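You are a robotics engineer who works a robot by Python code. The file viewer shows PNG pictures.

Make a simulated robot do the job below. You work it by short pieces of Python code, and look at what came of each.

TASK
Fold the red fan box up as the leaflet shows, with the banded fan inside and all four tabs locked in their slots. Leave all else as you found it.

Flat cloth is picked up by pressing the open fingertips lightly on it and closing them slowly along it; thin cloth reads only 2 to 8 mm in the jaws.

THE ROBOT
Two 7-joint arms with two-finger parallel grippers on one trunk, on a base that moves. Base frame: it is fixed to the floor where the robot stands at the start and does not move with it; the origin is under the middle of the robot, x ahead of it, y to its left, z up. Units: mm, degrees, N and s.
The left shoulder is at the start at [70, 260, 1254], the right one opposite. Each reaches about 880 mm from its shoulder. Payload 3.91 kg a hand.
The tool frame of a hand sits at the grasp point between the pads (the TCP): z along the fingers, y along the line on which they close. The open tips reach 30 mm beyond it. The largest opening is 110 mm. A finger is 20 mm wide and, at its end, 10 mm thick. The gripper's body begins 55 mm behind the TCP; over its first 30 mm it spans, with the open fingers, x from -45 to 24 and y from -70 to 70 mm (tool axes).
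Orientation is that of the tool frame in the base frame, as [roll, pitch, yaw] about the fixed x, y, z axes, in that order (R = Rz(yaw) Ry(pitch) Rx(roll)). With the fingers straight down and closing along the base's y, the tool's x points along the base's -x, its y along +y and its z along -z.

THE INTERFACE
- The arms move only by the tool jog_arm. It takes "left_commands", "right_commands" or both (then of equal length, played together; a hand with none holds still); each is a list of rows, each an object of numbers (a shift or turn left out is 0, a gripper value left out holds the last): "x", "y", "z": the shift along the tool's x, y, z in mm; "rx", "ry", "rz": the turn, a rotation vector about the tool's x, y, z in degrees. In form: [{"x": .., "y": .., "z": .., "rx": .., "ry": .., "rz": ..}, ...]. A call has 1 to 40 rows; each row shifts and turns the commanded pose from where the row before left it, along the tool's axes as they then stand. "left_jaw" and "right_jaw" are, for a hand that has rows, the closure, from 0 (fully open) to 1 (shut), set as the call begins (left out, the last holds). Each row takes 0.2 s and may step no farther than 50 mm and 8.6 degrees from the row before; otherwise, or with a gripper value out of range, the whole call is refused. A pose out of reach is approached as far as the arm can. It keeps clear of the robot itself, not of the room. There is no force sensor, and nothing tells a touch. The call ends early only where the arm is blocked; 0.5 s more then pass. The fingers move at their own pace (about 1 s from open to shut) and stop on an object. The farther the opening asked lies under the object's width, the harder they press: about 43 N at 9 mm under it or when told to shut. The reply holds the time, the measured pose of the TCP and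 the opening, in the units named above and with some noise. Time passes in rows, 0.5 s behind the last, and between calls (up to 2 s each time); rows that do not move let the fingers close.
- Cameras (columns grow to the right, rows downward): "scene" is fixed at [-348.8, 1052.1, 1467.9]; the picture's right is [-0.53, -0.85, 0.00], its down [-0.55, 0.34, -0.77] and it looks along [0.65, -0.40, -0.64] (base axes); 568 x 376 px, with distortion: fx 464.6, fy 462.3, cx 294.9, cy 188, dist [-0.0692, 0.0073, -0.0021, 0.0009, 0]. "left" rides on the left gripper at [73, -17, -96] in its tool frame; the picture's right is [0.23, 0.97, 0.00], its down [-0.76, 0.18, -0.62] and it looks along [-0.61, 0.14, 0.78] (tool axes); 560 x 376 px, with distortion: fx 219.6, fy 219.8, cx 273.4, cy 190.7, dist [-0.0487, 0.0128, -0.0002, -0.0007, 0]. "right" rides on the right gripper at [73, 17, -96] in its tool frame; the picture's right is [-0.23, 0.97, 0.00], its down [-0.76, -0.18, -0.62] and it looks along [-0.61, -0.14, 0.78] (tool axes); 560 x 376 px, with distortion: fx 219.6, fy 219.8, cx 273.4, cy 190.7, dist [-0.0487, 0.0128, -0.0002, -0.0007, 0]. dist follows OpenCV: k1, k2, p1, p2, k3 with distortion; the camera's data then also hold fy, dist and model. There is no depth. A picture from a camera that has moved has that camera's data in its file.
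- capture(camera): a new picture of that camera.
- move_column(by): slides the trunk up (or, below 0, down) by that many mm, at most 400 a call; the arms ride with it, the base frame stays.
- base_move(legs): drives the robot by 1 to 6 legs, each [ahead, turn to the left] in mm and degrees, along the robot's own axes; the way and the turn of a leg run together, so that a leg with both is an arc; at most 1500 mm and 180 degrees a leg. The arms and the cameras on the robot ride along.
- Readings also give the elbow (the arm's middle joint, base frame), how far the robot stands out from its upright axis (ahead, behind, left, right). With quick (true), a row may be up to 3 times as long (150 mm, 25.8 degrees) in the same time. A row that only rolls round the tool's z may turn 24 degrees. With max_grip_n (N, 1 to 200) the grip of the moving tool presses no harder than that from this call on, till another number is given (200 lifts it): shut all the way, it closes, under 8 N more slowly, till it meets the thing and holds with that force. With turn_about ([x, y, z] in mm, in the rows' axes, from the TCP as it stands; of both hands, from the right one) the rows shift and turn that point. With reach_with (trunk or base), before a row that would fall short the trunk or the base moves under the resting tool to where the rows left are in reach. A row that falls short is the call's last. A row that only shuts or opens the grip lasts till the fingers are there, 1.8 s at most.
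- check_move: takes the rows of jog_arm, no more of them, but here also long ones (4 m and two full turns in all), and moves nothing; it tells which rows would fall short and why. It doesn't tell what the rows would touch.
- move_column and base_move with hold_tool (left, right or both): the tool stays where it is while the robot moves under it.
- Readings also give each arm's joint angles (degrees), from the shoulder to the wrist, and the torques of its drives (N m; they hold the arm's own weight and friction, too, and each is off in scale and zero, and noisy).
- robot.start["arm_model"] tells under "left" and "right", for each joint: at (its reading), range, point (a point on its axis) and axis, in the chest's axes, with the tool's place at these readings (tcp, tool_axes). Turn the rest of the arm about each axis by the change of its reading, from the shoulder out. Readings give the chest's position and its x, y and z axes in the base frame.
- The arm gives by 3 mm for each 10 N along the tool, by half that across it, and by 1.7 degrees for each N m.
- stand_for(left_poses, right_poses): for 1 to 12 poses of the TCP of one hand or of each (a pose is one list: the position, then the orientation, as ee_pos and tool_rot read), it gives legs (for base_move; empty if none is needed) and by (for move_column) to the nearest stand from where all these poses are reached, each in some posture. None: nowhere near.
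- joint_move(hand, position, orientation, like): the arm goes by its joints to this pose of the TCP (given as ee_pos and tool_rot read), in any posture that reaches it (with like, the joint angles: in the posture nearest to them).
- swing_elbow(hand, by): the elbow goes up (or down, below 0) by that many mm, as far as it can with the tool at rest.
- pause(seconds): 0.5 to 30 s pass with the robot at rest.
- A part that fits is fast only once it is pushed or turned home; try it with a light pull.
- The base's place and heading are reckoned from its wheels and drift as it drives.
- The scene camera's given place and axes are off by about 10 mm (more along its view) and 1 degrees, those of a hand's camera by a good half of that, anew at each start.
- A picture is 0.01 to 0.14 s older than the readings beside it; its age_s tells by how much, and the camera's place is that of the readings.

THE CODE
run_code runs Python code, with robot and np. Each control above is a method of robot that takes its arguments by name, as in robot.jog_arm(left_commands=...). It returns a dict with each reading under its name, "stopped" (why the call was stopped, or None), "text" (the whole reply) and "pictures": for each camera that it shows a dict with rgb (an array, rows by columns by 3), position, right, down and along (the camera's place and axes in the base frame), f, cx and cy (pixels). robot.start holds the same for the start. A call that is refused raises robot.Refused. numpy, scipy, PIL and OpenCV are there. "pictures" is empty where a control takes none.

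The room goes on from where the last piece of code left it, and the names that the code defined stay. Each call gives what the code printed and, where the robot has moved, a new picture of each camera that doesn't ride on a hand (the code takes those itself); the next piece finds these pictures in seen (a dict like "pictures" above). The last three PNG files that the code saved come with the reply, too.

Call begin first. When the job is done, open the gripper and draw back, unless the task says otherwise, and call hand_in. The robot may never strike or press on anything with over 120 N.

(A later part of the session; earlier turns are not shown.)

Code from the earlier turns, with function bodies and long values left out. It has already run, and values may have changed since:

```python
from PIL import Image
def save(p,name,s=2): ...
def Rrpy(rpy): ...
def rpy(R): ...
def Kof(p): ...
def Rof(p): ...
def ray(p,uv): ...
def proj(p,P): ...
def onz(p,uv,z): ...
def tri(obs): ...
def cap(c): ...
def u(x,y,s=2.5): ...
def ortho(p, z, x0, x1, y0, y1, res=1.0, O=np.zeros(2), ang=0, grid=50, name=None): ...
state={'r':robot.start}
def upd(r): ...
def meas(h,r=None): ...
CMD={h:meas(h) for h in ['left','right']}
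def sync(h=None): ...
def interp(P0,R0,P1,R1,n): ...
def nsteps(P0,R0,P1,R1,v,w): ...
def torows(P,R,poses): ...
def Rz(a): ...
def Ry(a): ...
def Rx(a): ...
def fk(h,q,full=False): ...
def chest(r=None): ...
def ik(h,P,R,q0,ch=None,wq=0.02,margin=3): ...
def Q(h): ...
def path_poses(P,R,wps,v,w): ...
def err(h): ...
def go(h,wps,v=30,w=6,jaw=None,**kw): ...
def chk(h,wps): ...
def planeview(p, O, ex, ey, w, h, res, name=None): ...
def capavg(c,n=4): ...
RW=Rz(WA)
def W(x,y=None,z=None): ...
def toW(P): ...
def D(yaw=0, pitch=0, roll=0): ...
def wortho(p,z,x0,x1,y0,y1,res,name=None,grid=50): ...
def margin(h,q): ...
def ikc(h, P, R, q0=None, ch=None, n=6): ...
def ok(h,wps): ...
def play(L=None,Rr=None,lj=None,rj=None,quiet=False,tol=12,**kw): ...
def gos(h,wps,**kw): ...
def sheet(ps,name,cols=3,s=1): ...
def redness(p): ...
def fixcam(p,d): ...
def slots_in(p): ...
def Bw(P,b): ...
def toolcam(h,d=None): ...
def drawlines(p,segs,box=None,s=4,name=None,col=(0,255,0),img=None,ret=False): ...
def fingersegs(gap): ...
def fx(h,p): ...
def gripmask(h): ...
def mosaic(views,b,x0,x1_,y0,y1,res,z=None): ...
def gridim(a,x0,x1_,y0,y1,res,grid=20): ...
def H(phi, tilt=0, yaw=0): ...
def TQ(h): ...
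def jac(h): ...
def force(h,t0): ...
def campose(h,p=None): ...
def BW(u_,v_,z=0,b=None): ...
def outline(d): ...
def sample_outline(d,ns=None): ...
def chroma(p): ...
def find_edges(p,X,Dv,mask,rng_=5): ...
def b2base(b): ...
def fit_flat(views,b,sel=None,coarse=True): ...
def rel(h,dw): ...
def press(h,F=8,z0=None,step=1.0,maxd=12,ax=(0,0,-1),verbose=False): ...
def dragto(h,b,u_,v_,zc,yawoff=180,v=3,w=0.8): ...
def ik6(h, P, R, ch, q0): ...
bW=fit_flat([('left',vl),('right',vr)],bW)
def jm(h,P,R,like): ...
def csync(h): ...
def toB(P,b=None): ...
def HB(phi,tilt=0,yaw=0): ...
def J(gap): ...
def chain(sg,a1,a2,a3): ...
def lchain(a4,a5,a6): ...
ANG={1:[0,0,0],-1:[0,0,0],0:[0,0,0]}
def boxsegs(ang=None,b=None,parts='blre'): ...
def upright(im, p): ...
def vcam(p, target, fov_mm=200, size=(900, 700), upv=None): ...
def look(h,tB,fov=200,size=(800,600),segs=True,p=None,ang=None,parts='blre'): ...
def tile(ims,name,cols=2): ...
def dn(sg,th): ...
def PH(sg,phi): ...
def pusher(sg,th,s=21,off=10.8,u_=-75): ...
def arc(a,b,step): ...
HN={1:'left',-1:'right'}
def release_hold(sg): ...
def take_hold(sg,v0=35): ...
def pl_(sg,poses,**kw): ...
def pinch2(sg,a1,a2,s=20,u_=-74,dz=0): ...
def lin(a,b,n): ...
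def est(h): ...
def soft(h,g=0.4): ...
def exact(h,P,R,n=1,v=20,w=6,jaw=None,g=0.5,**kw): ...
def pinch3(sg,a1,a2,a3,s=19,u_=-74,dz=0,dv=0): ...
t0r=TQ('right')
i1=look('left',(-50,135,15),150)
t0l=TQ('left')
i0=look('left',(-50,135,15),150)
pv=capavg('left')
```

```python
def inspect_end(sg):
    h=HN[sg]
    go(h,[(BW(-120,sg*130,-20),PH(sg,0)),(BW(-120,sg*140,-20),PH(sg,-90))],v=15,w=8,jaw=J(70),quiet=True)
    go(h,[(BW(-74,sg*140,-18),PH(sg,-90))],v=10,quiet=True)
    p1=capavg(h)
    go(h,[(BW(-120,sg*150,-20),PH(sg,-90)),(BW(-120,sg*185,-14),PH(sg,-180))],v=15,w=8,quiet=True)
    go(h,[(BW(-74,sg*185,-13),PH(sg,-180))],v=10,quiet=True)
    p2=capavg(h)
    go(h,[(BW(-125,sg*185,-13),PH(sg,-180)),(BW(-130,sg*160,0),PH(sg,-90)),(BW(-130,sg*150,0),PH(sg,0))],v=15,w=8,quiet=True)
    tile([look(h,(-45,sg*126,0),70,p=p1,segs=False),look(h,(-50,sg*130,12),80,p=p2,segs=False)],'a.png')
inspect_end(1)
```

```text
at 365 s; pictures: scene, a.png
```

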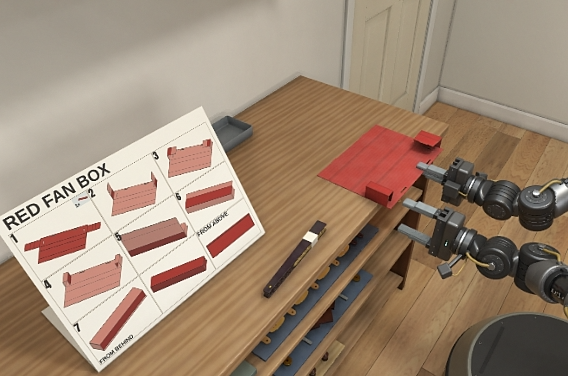

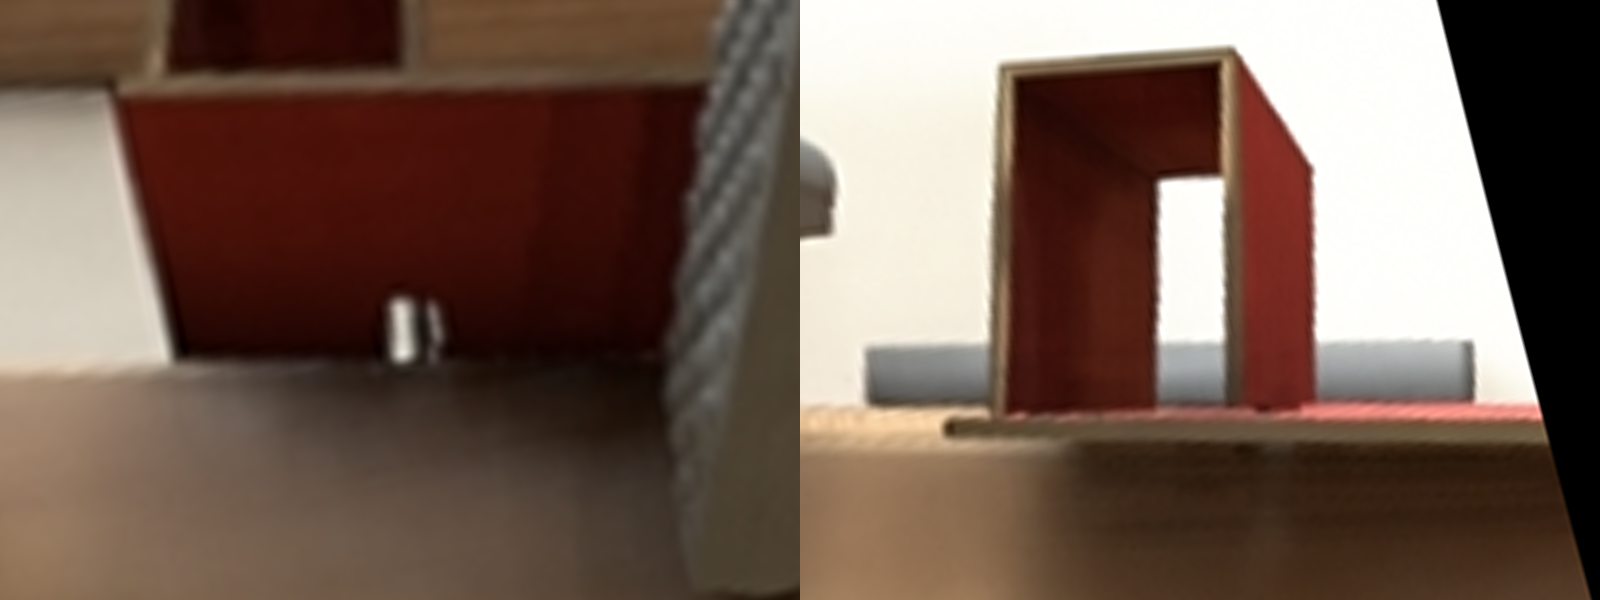

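```python
release_hold(-1)
go('right',[(BW(-130,-130,0),PH(-1,0))],v=25,quiet=True)
take_hold(1)
go('right',[(BW(-125,-120,20),PH(-1,0))],v=20,w=8,jaw=J(16),quiet=True)
ANG[-1]=[90,90,0]
exact('right',*pinch3(-1,90,90,0,u_=-125,dz=1.0))
i0=look('right',(-60,-130,25),160)
exact('right',*pinch3(-1,90,90,0,dz=1.0),v=8)
i1=look('right',(-60,-130,25),160)
tile([i0,i1],'a.png')
```

```text
left at [-129.99   35.07   -1.  ] err [ 0.01  0.07 -1.3 ] [ 0.29 -0.09  0.01] gap 25.6 q [ -5.  -3. -52.  74.  54.  15. -80.]
left at [-77.72  34.32  -0.06] err [ 0.27 -0.69 -0.36] [-0.    0.35 -0.27] gap 23.6 q [  1.  -4. -49.  69.  51.  13. -78.]
hold gap 1.2
right at [-125.56 -106.2    34.23] err [-0.54  0.82 -0.27] [-0.02 -0.09 -0.01] gap 15.8 q [ -4.   6. -56.  87.  57.   6. -81.]
right at [ -73.46 -107.02   34.3 ] err [ 0.54 -0.03 -0.2 ] [ 0.03 -0.04  0.02] gap 15.8 q [  1.   5. -53.  82.  53.   4. -79.]
at 380 s; pictures: scene, a.png
```

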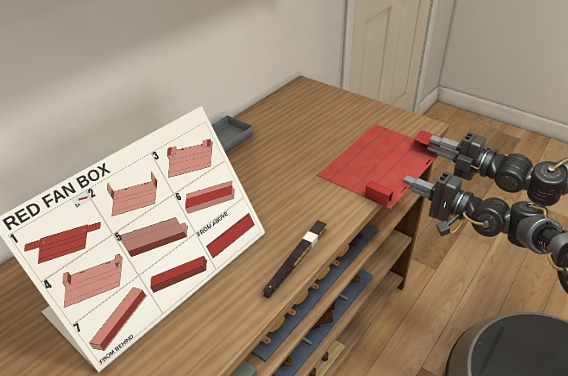

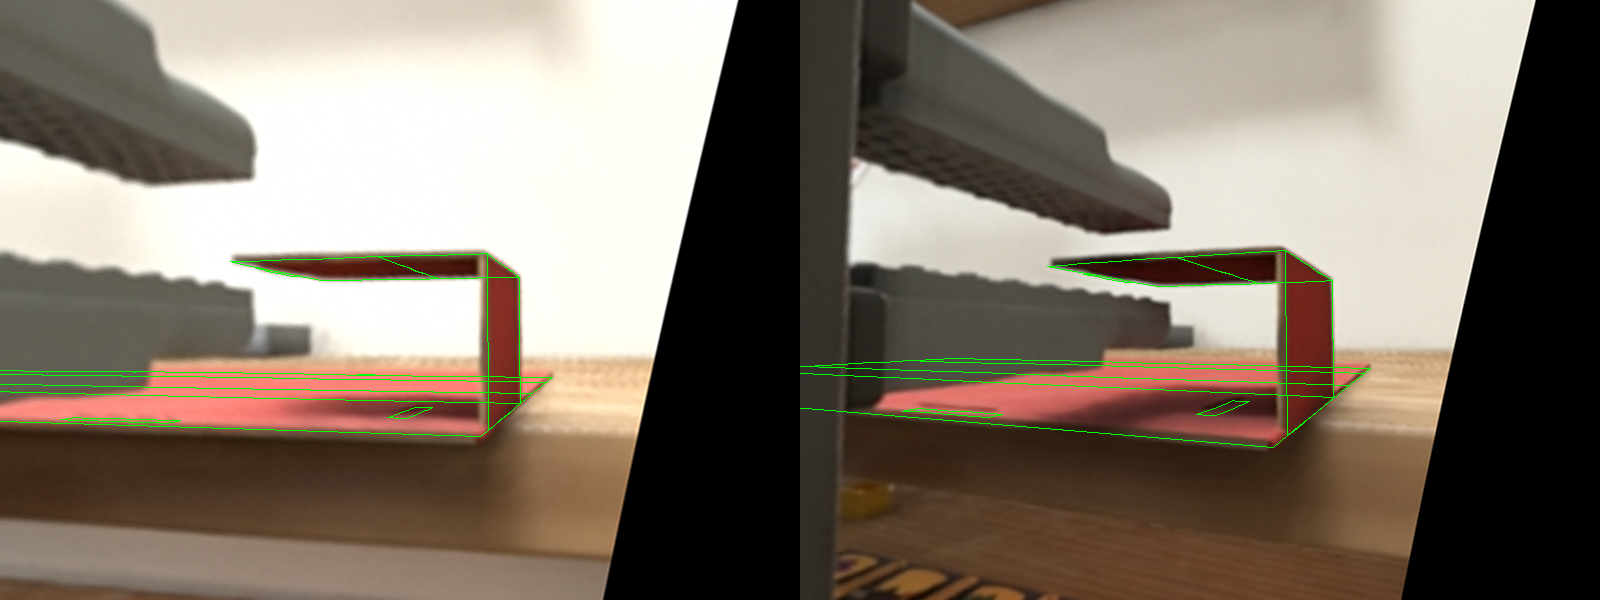

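```python
go('right',[CMD['right']],jaw=1,max_grip_n=20,quiet=True); upd(robot.pause(seconds=0.8)); print(state['r']['right_finger_gap'])
t0r=TQ('right'); t0l=TQ('left')
pl_(-1,[pinch3(-1,*a,dz=1.0) for a in lin((90,90,0),(85,78,60),18)+lin((85,78,60),(81,75,120),20)])
print(force('right',t0r),force('left',t0l))
ANG[-1]=[81,75,120]; i0=look('right',(-50,-135,15),150)
upd(robot.pause(seconds=1))
pl_(-1,[pinch3(-1,*a,dz=1.0) for a in lin((81,75,120),(90,80,100),10)])
ANG[-1]=[90,80,100]; i1=look('right',(-50,-135,15),150)
tile([i0,i1],'a.png')
```

```text
0.5
right [ 344.15 -166.87  785.5 ] err [-0.71 -0.41  0.86] [-0.   -0.08 -0.03] gap 0.5 q [  10.   12.  -71.   78.   68.   -5. -163.]
[-3.57  3.01 -0.2 ] [-1.16 -0.73  2.69]
right [ 344.54 -157.1   781.9 ] err [-0.52  0.57  2.08] [-0.29  0.07  0.07] gap 0.5 q [   9.   11.  -70.   77.   67.   -4. -157.]
at 393 s; pictures: scene, a.png
```

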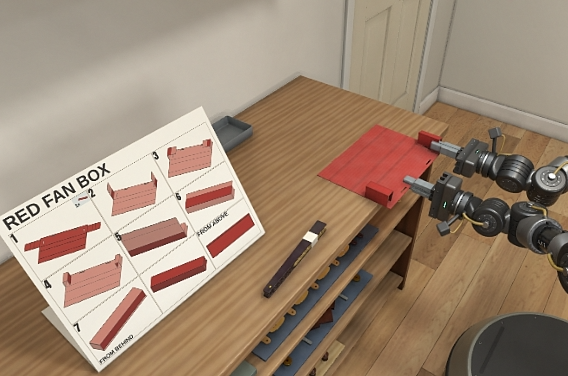

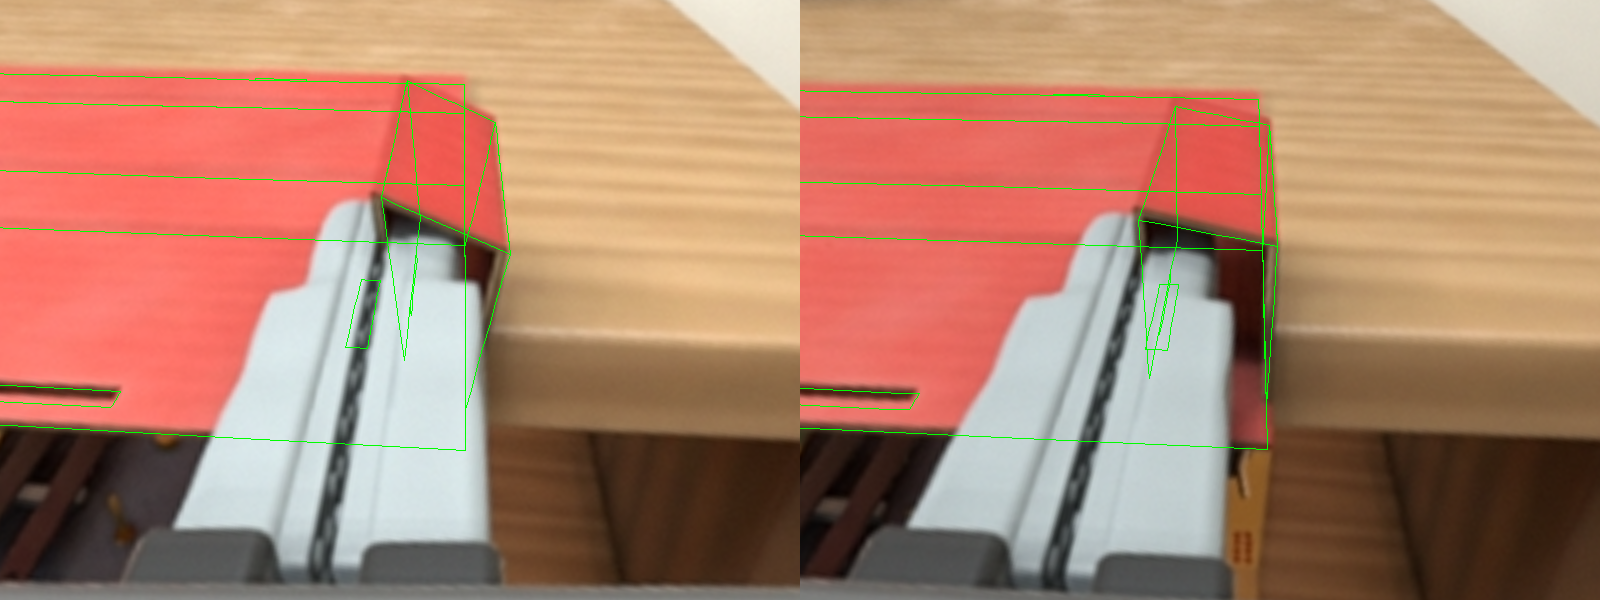

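```python
t0r=TQ('right')
pl_(-1,[pinch3(-1,*a,dz=1.0) for a in lin((90,80,100),(90,90,90),8)]); print(force('right',t0r))
for dv,dz in [(0,0),(0,-1),(0,-2),(1.5,-2),(-1.5,-2),(0,-2),(0,-2.5)]:
    go('right',[pinch3(-1,90,90,90,dz=dz,dv=dv)],v=0.7,quiet=True); print(dv,dz,toB(est('right')[0]),force('right',t0r))
ANG[-1]=[90,90,90]; pa=capavg('right',3)
go('right',[pinch3(-1,90,90,90,dz=4.5)],v=0.7,quiet=True); print(toB(est('right')[0]),force('right',t0r))
pb=capavg('right',3)
go('right',[pinch3(-1,90,90,90,dz=-2)],v=0.7,quiet=True); print(toB(est('right')[0]),force('right',t0r))
def crop(p,box,s): return Image.fromarray(p['rgb']).crop(box).resize((int((box[2]-box[0])*s),int((box[3]-box[1])*s)),Image.BICUBIC)
tile([crop(pa,(180,60,440,260),3),crop(pb,(180,60,440,260),3)],'a.png')
```

```text
right [ 343.35 -157.38  777.4 ] err [-1.71 -0.04  1.4 ] [-0.4   0.01  0.07] gap 0.5 q [   9.   10.  -70.   76.   67.   -3. -157.]
[1.9  0.67 0.47]
0 0 [ -74.72 -125.21   15.66] [0.34 2.37 1.05]
0 -1 [ -74.52 -125.43   15.71] [2.16 3.83 4.72]
0 -2 [ -75.3  -125.58   15.18] [0.36 1.97 8.41]
1.5 -2 [ -75.39 -126.06   15.03] [2.12 5.49 7.45]
-1.5 -2 [ -74.53 -126.14   14.82] [1.59 0.27 8.39]
0 -2 [ -74.54 -126.1    14.79] [0.79 0.49 8.57]
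0 -2.5 [ -74.54 -126.02   14.83] [0.77 1.15 8.4 ]
[ -74.23 -125.67   18.71] [ 2.13  1.52 -1.08]
[ -73.88 -126.07   14.92] [-1.41  1.79  8.49]
at 404 s; pictures: scene, a.png
```

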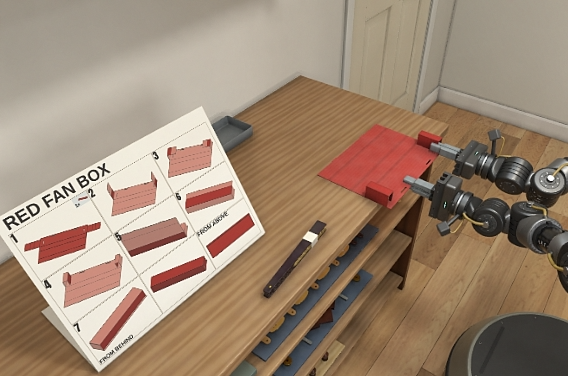

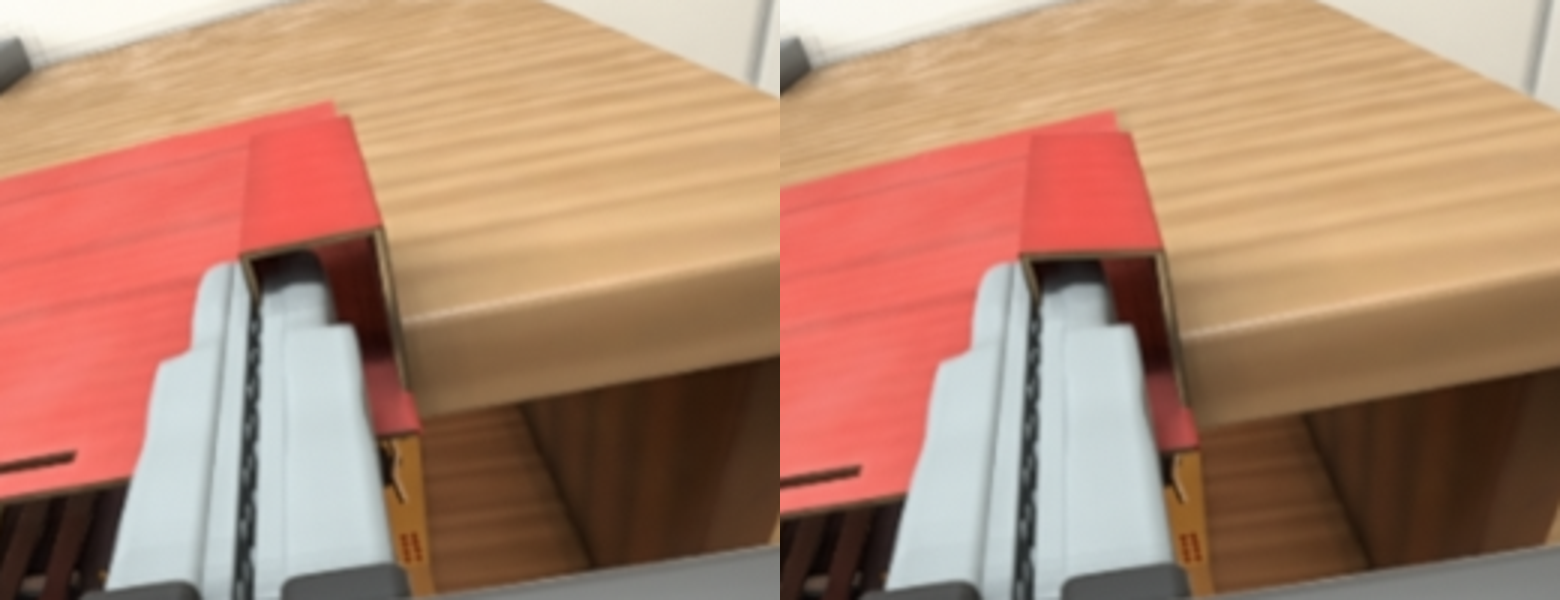

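```python
go('right',[pinch3(-1,90,90,90,dz=-0.5)],v=1,quiet=True)
go('right',[CMD['right']],jaw=J(8),quiet=True)
go('right',[pinch3(-1,90,90,90,u_=-120)],v=6,quiet=True)
inspect_end(-1)
```

```text
at 425 s; pictures: scene, a.png
```

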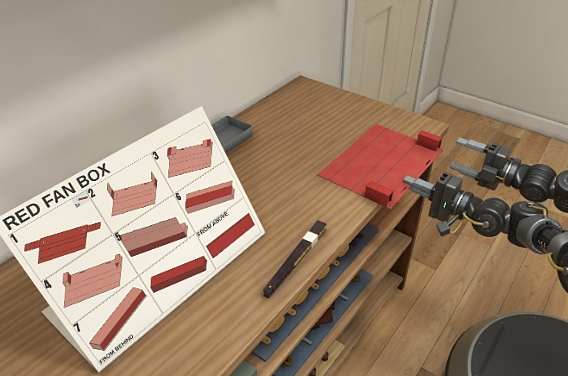

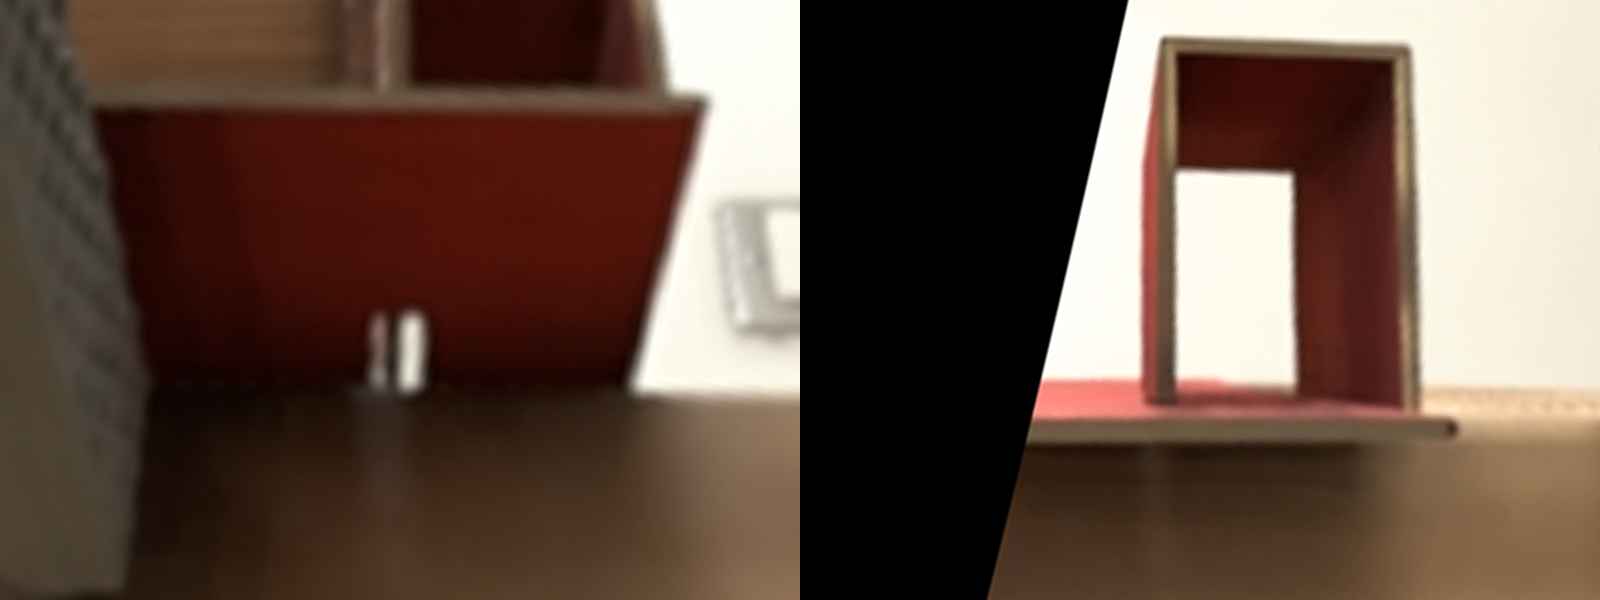

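```python
def squeeze_test(sg,F=10):
    h=HN[sg]
    exact(h,BW(-125,sg*130,17.5),PH(sg,0),jaw=J(46))
    exact(h,BW(-74,sg*130,17.5),PH(sg,0),v=8)
    pa=capavg(h,6)
    go(h,[CMD[h]],jaw=1,max_grip_n=min(F,7),quiet=True); upd(robot.pause(seconds=1.5)); print('gap',state['r'][h+'_finger_gap'])
    go(h,[CMD[h]],jaw=1,max_grip_n=F,quiet=True); upd(robot.pause(seconds=1.0)); print('gap',state['r'][h+'_finger_gap'])
    pb=capavg(h,6)
    go(h,[CMD[h]],jaw=J(46),quiet=True); upd(robot.pause(seconds=1.5))
    pc=capavg(h,6)
    ims=[]
    for p in (pa,pb,pc):
        q=dict(pa); q['rgb']=p['rgb']; q=fx(h,q)
        ims.append(planeview(q,BW(-62,sg*137+25,42),-RW@Rz(bW[2])[:,1],np.array([0,0,-1.]),50,50,0.1))
    tile(ims,'a.png',3); return pa,pb,pc
sq=squeeze_test(-1,12)
```

```text
right at [-124.53 -130.91   17.85] err [ 0.45 -0.92  0.35] [ 0.04 -0.17  0.35] gap 45.7 q [ -6.   8. -53.  85.  54.   8. -78.]
right at [ -74.32 -130.3    17.39] err [-0.33 -0.29 -0.11] [ 0.07 -0.22 -0.17] gap 45.7 q [  0.   6. -50.  80.  51.   7. -76.]
gap 35.7
gap 35.7
at 436 s; pictures: scene, a.png
```

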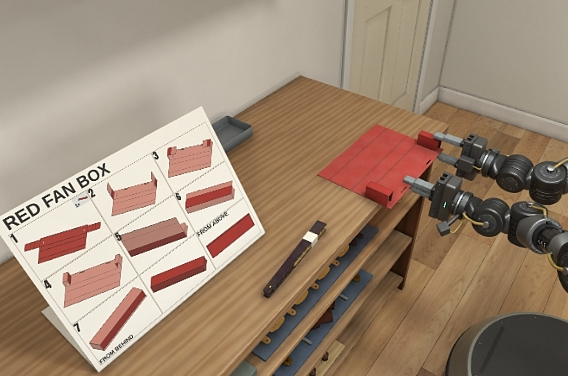

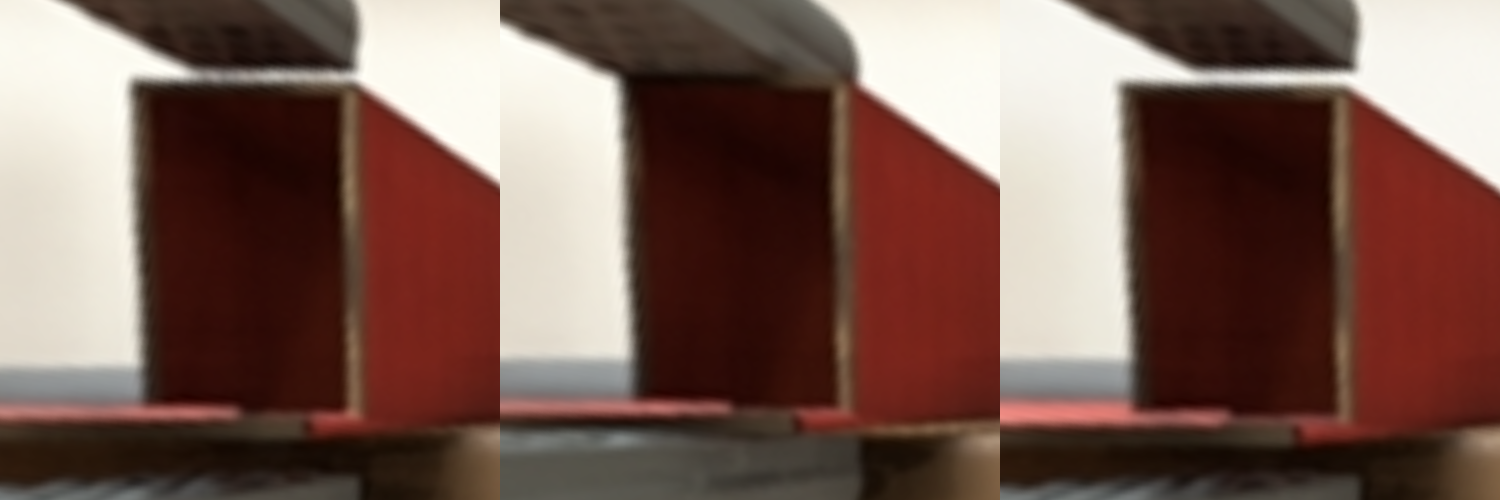

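```python
go('right',[(BW(-135,-130,17.5),None)],v=8,quiet=True)
go('right',[(BW(-150,-220,60),None)],v=25,quiet=True)
release_hold(1)
sq2=squeeze_test(1,12)
go('left',[(BW(-135,130,17.5),None)],v=8,quiet=True)
```

```text
left at [-125.08  129.24   18.22] err [-0.09 -0.76  0.72] [-0.38  0.21  0.18] gap 46.6 q [ -7.  11. -50.  88.  52.   8. -77.]
left at [-73.29 130.1   16.76] err [ 0.71  0.08 -0.74] [ 0.01 -0.14  0.09] gap 46.6 q [ -1.   9. -48.  82.  48.   6. -75.]
gap 35.8
gap 35.8
at 456 s; pictures: scene, a.png
```

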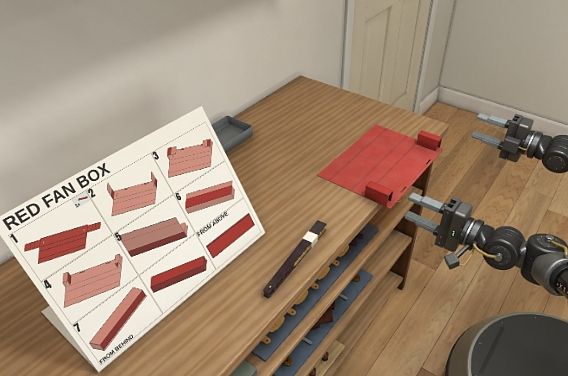

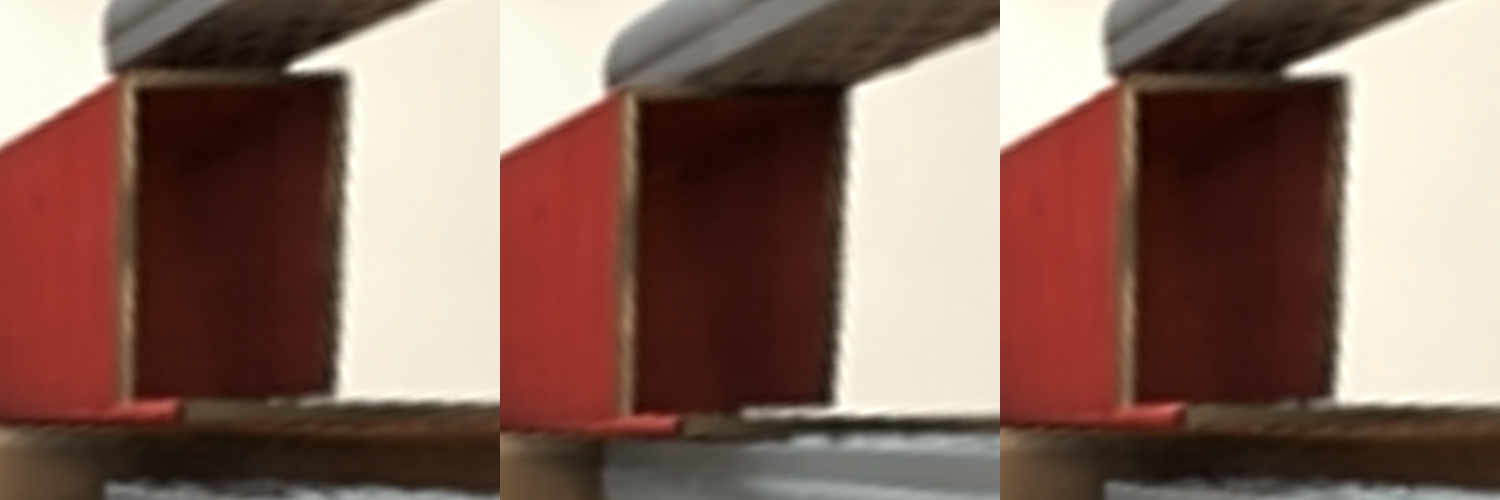

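```python
gos('left',[(W(230,230,880),H(-20))],v=25)
jm('left',W(260,230,960),D(-90),[103,41,-117,129,-70,-4,87])
gos('left',[(W(425,340,900),D(-90))],jaw=0)
soft('left')
pf1=capavg('left')
gos('left',[(W(425,400,880),D(-90))])
pf2=capavg('left')
save(pf2,'a.png')
ims=[wortho(fx('left',p),775,360,520,200,560,0.3,grid=20) for p in (pf1,pf2)]
tile(ims,'b.png',1)
```

```text
left [231.33 231.39 881.  ] err [1.33 1.39 1.  ] [ 0.1   0.38 -0.24] gap 45.9 q [-22.  33. -44. 122.  53.  -1. -61.]
 None
left [259.42 230.18 960.1 ] (array([-0.61, -0.05,  0.1 ]), array([-0.04,  0.09, -0.1 ])) [ 105.    40.7 -119.2  129.8  -68.1   -3.1   86.8]
left [427.86 337.71 898.2 ] err [ 2.86 -2.29 -1.8 ] [ 0.   0.3 -0.2] gap 109.9 q [  97.   39. -125.   81.  -61.   10.   44.]
left [424.54 401.29 880.8 ] err [-0.46  1.29  0.8 ] [ 0.1  0.3 -0.2] gap 109.9 q [  95.   43. -127.   75.  -59.   12.   35.]
at 466 s; pictures: scene, a.png, b.png
```

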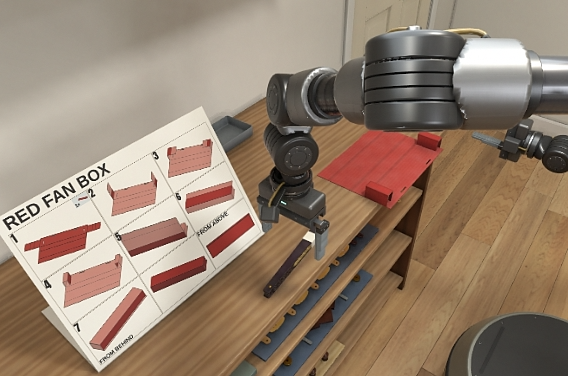

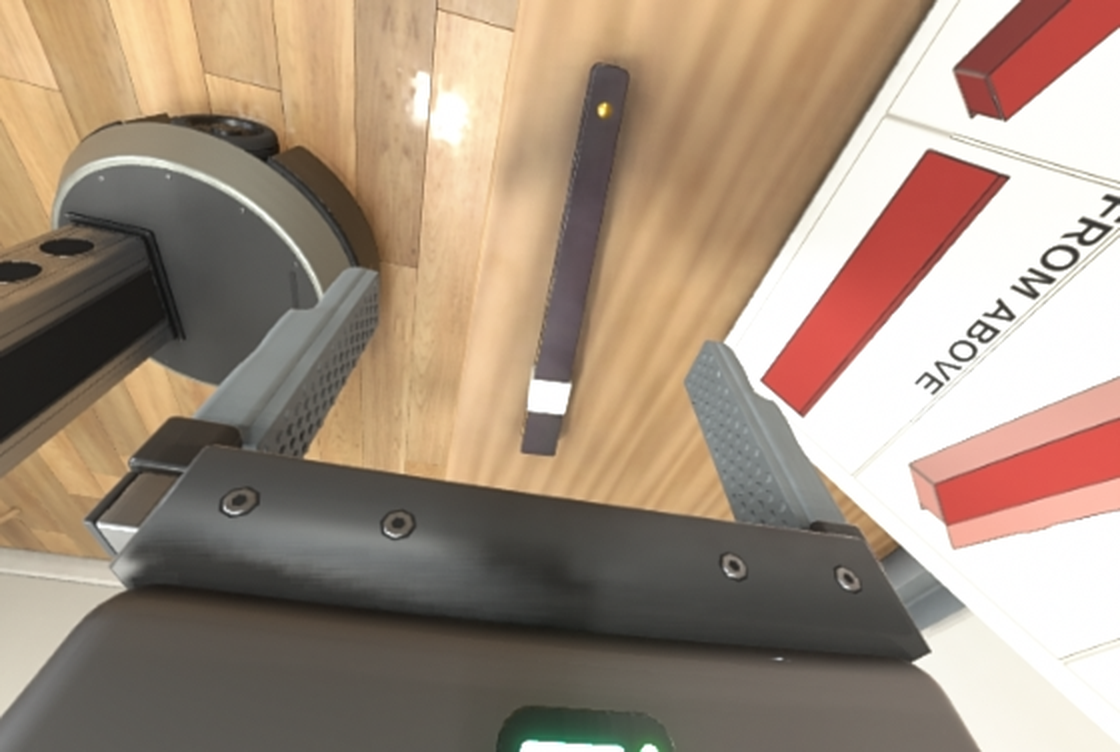

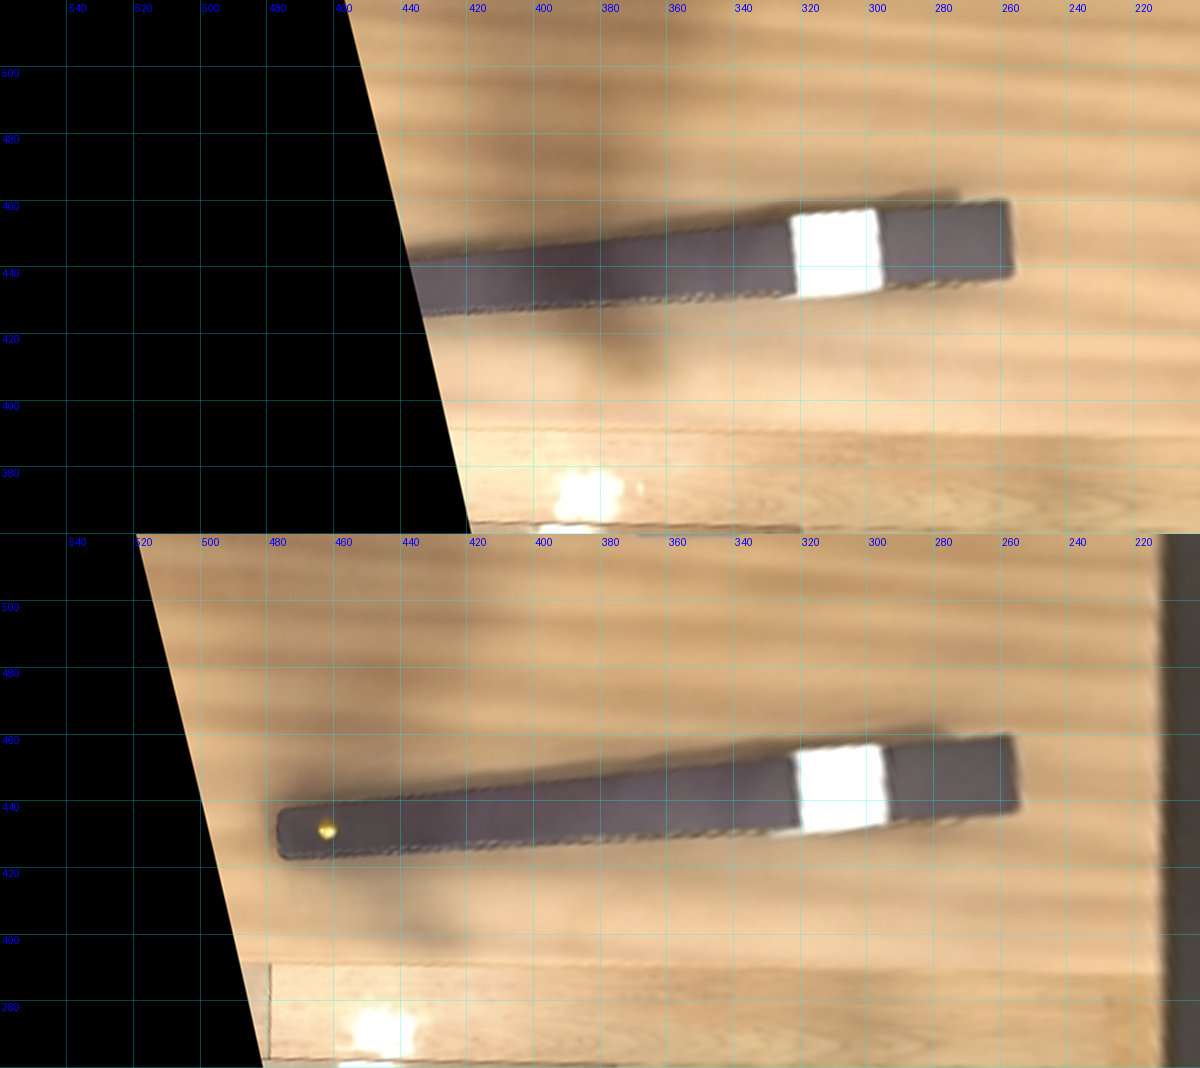

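```python
Pf=W(439.7,358,793.5); Rf=D(-90+4.7)
Pb=BW(-29,-11,35.0); Rb=D(-90+bW[2])
print(ok('left',[(Pf+[0,0,50],Rf),(Pf,Rf),(Pf+[0,0,70],Rf),(Pb+[0,0,70],Rb),(Pb,Rb)]))
exact('left',Pf+[0,0,45],Rf,jaw=J(50))
exact('left',Pf,Rf,v=8)
i0=crop(cap('left'),(100,0,480,280),2)
go('left',[CMD['left']],jaw=1,max_grip_n=15); upd(robot.pause(seconds=1)); print(state['r']['left_finger_gap'])
tile([i0,crop(cap('left'),(100,0,480,280),2)],'a.png')
```

```text
True
left at [  9.46 391.52  78.07] err [0.26 0.21 0.07] [-0.05 -0.05  0.17] gap 85.0 q [  89.   37. -124.   70.  -57.   10.   43.]
STOP None ['left']
left [444.05 358.02 806.2 ] err (array([ 4.03,  1.65, 12.7 ]), array([ 1.04, -2.05,  0.1 ])) [  84.   36. -123.   66.  -52.    8.   41.]
left [443.01 356.51 808.8 ] err [-1.05 -1.52  2.6 ] [-0.11  1.3  -0.1 ] gap 0.0 q [  84.   35. -123.   65.  -54.   10.   41.]
0.0
at 476 s; pictures: scene, a.png
```

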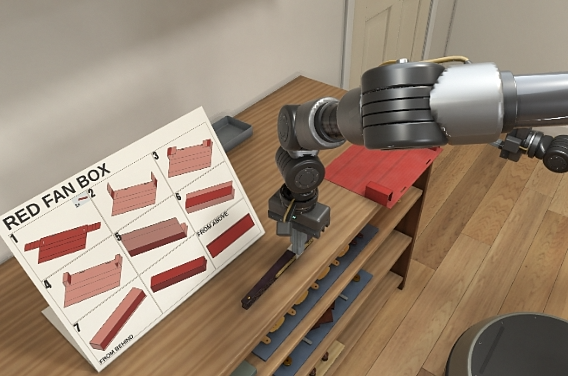

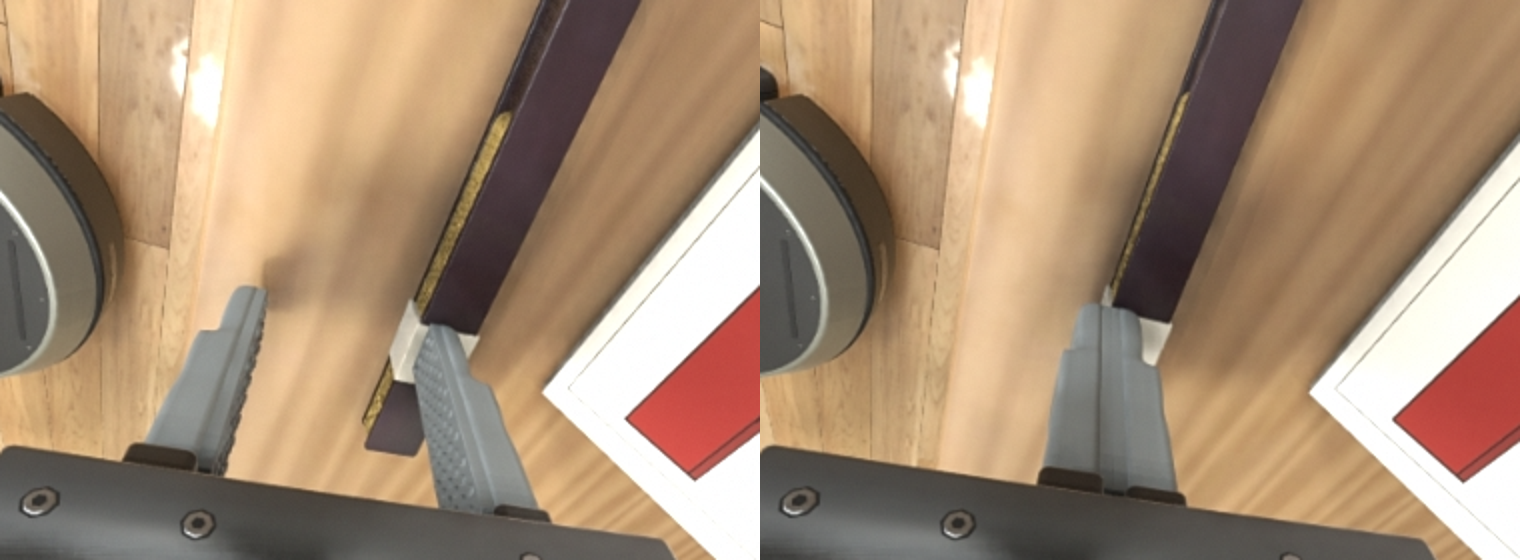

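```python
go('left',[(rel('left',[0,0,15]),None)],v=5,quiet=True)
go('left',[(W(435,400,880),D(-90))],v=15,jaw=0,max_grip_n=200)
soft('left',1.0); exact('left',W(440,420,880),D(-90))
pf2=capavg('left')
save(pf2,'a.png')
wortho(fx('left',pf2),778,380,560,200,580,0.3,'b.png',grid=20)
```

```text
STOP None ['left']
left [438.73 359.53 809.5 ] err (array([ -5.5,  -0.6, -11.7]), array([-0.99,  1.96, -0.1 ])) [  85.   36. -123.   66.  -55.   10.   41.]
left [436.6  400.19 879.4 ] err [ 1.6   0.19 -0.6 ] [ 0.1 -0.2  0.1] gap 109.8 q [  93.   42. -124.   71.  -60.   12.   33.]
left at [  7.58 452.68 119.26] err [-0.58 -0.61 -0.24] [-0.27  0.13  0.06] gap 109.8 q [  93.   42. -125.   67.  -60.   15.   30.]
at 480 s; pictures: scene, a.png, b.png
```

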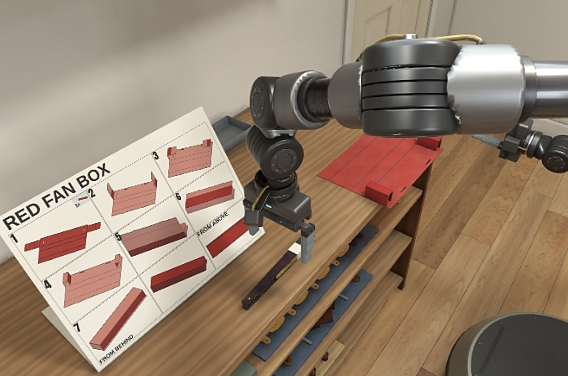

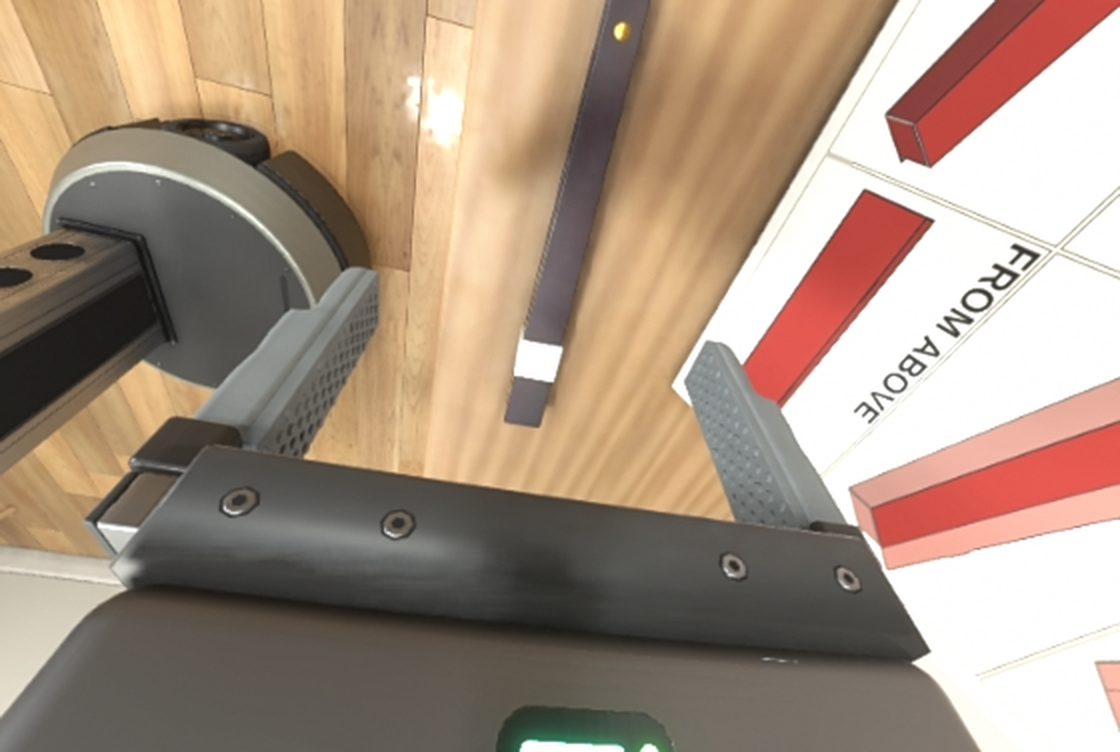

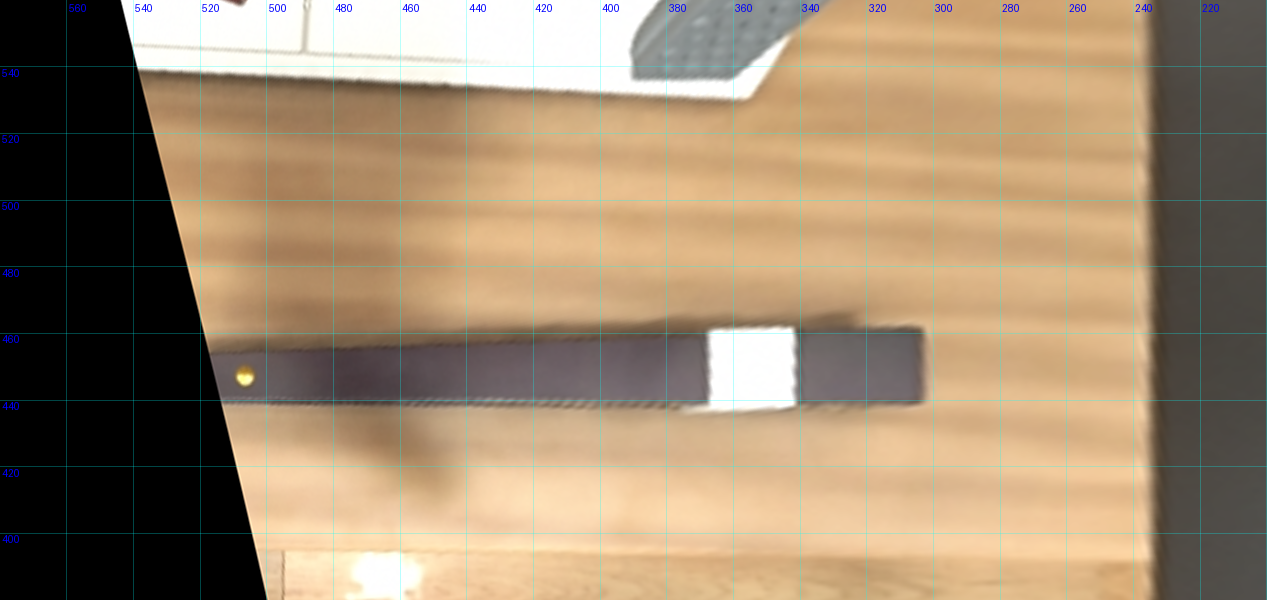

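```python
Pf=W(449.2,403,793.5); Rf=D(-90+0.8)
exact('left',Pf+[0,0,30],Rf,jaw=J(60))
upd(robot.pause(seconds=1))
p=cap('left'); save(p,'a.png'); print(state['r']['left_finger_gap'])
wortho(fx('left',p),778,380,560,200,580,0.3,'b.png',grid=20)
```

```text
left at [ 16.59 436.9   63.35] err [-1.11  0.42  0.35] [-0.14  0.13  0.29] gap 60.2 q [  86.   37. -126.   60.  -54.   15.   31.]
60.2
at 483 s; pictures: scene, a.png, b.png
```

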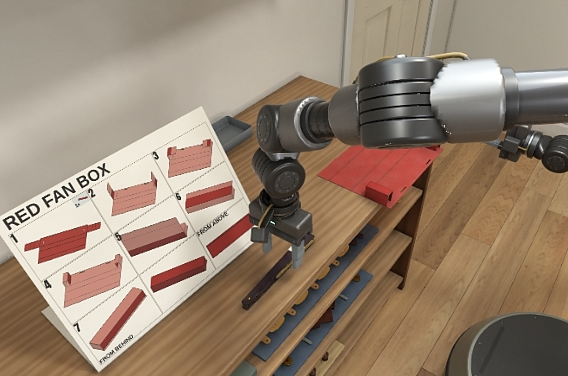

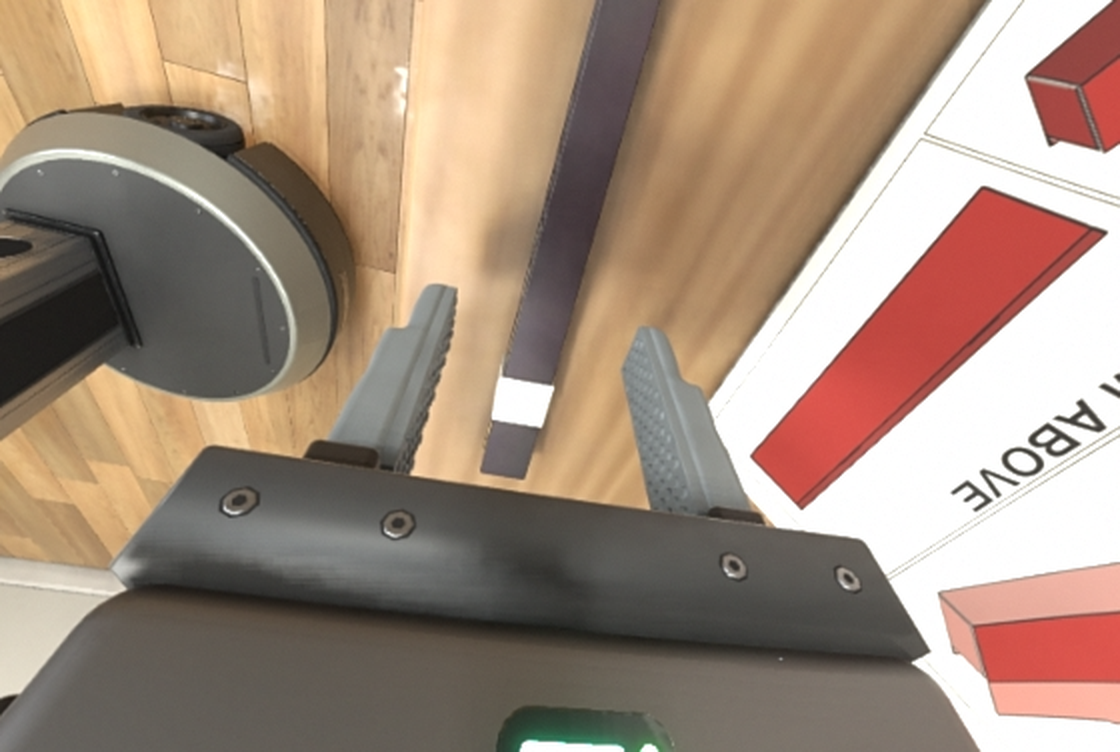

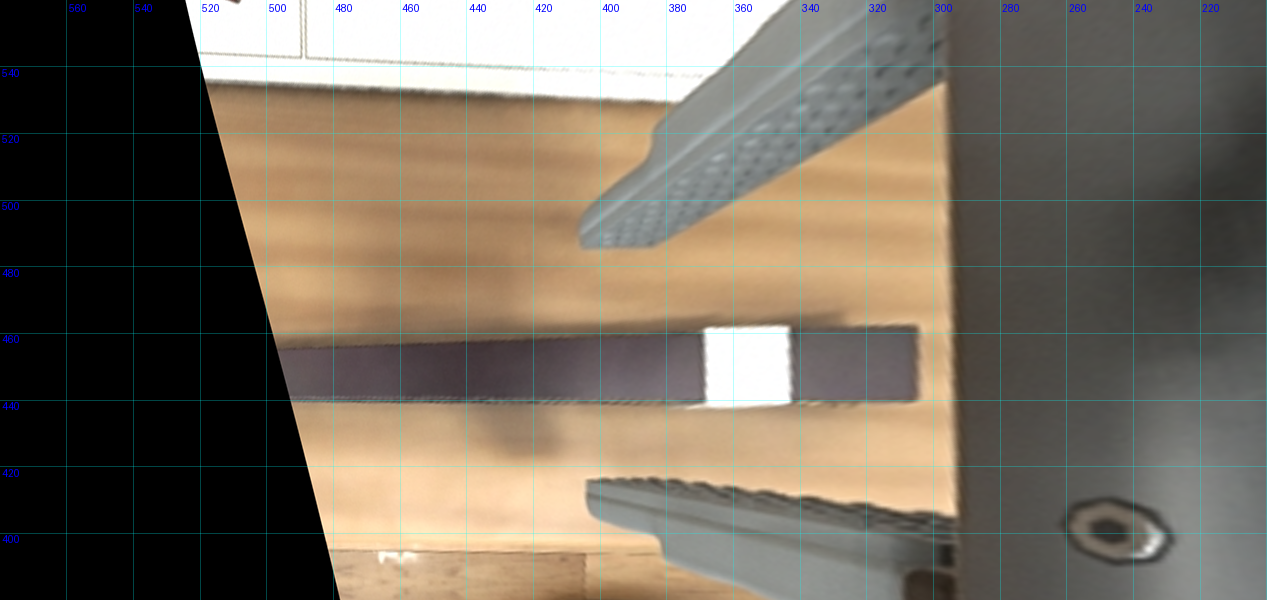

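```python
Pf=W(449.8,403,793.5)
if go('left',[(Pf,Rf)],v=5,tol=5):
    go('left',[CMD['left']],jaw=1,max_grip_n=15); upd(robot.pause(seconds=1.2)); print(state['r']['left_finger_gap'])
    if state['r']['left_finger_gap']>10:
        go('left',[(Pf+[0,0,20],Rf)],v=4,quiet=True)
        go('left',[(Pf+[0,0,70],Rf)],v=12,quiet=True)
        Pb=BW(-29,-10,35.0)
        if gos('left',[(Pb+[0,0,60],Rb)],v=20):
            exact('left',Pb+[0,0,60],Rb)
p=cap('left'); save(p,'a.png')
tile([look('left',(-30,60,10),300,p=p),look('left',(-30,-120,10),200,p=p)],'b.png')
```

```text
left [449.39 403.54 793.7 ] err [-0.41  0.54  0.2 ] [-0.1  0.2  0.3] gap 60.2 q [  82.   35. -126.   54.  -52.   16.   30.]
left [449.87 403.67 793.5 ] err [0.07 0.67 0.  ] [-0.01  0.4   0.4 ] gap 19.0 q [  81.   34. -126.   54.  -52.   17.   30.]
19.0
left [394.64 -44.04 856.  ] err [ 2.02 -1.68  0.5 ] [0.2  0.2  0.47] gap 19.0 q [  85.   -6. -113.   65.  -68.    5.   73.]
left at [-26.87 -10.6   96.17] err [ 2.12 -0.65  1.17] [ 0.21  0.29 -0.04] gap 19.0 q [  85.   -6. -113.   65.  -68.    5.   73.]
at 498 s; pictures: scene, a.png, b.png
```

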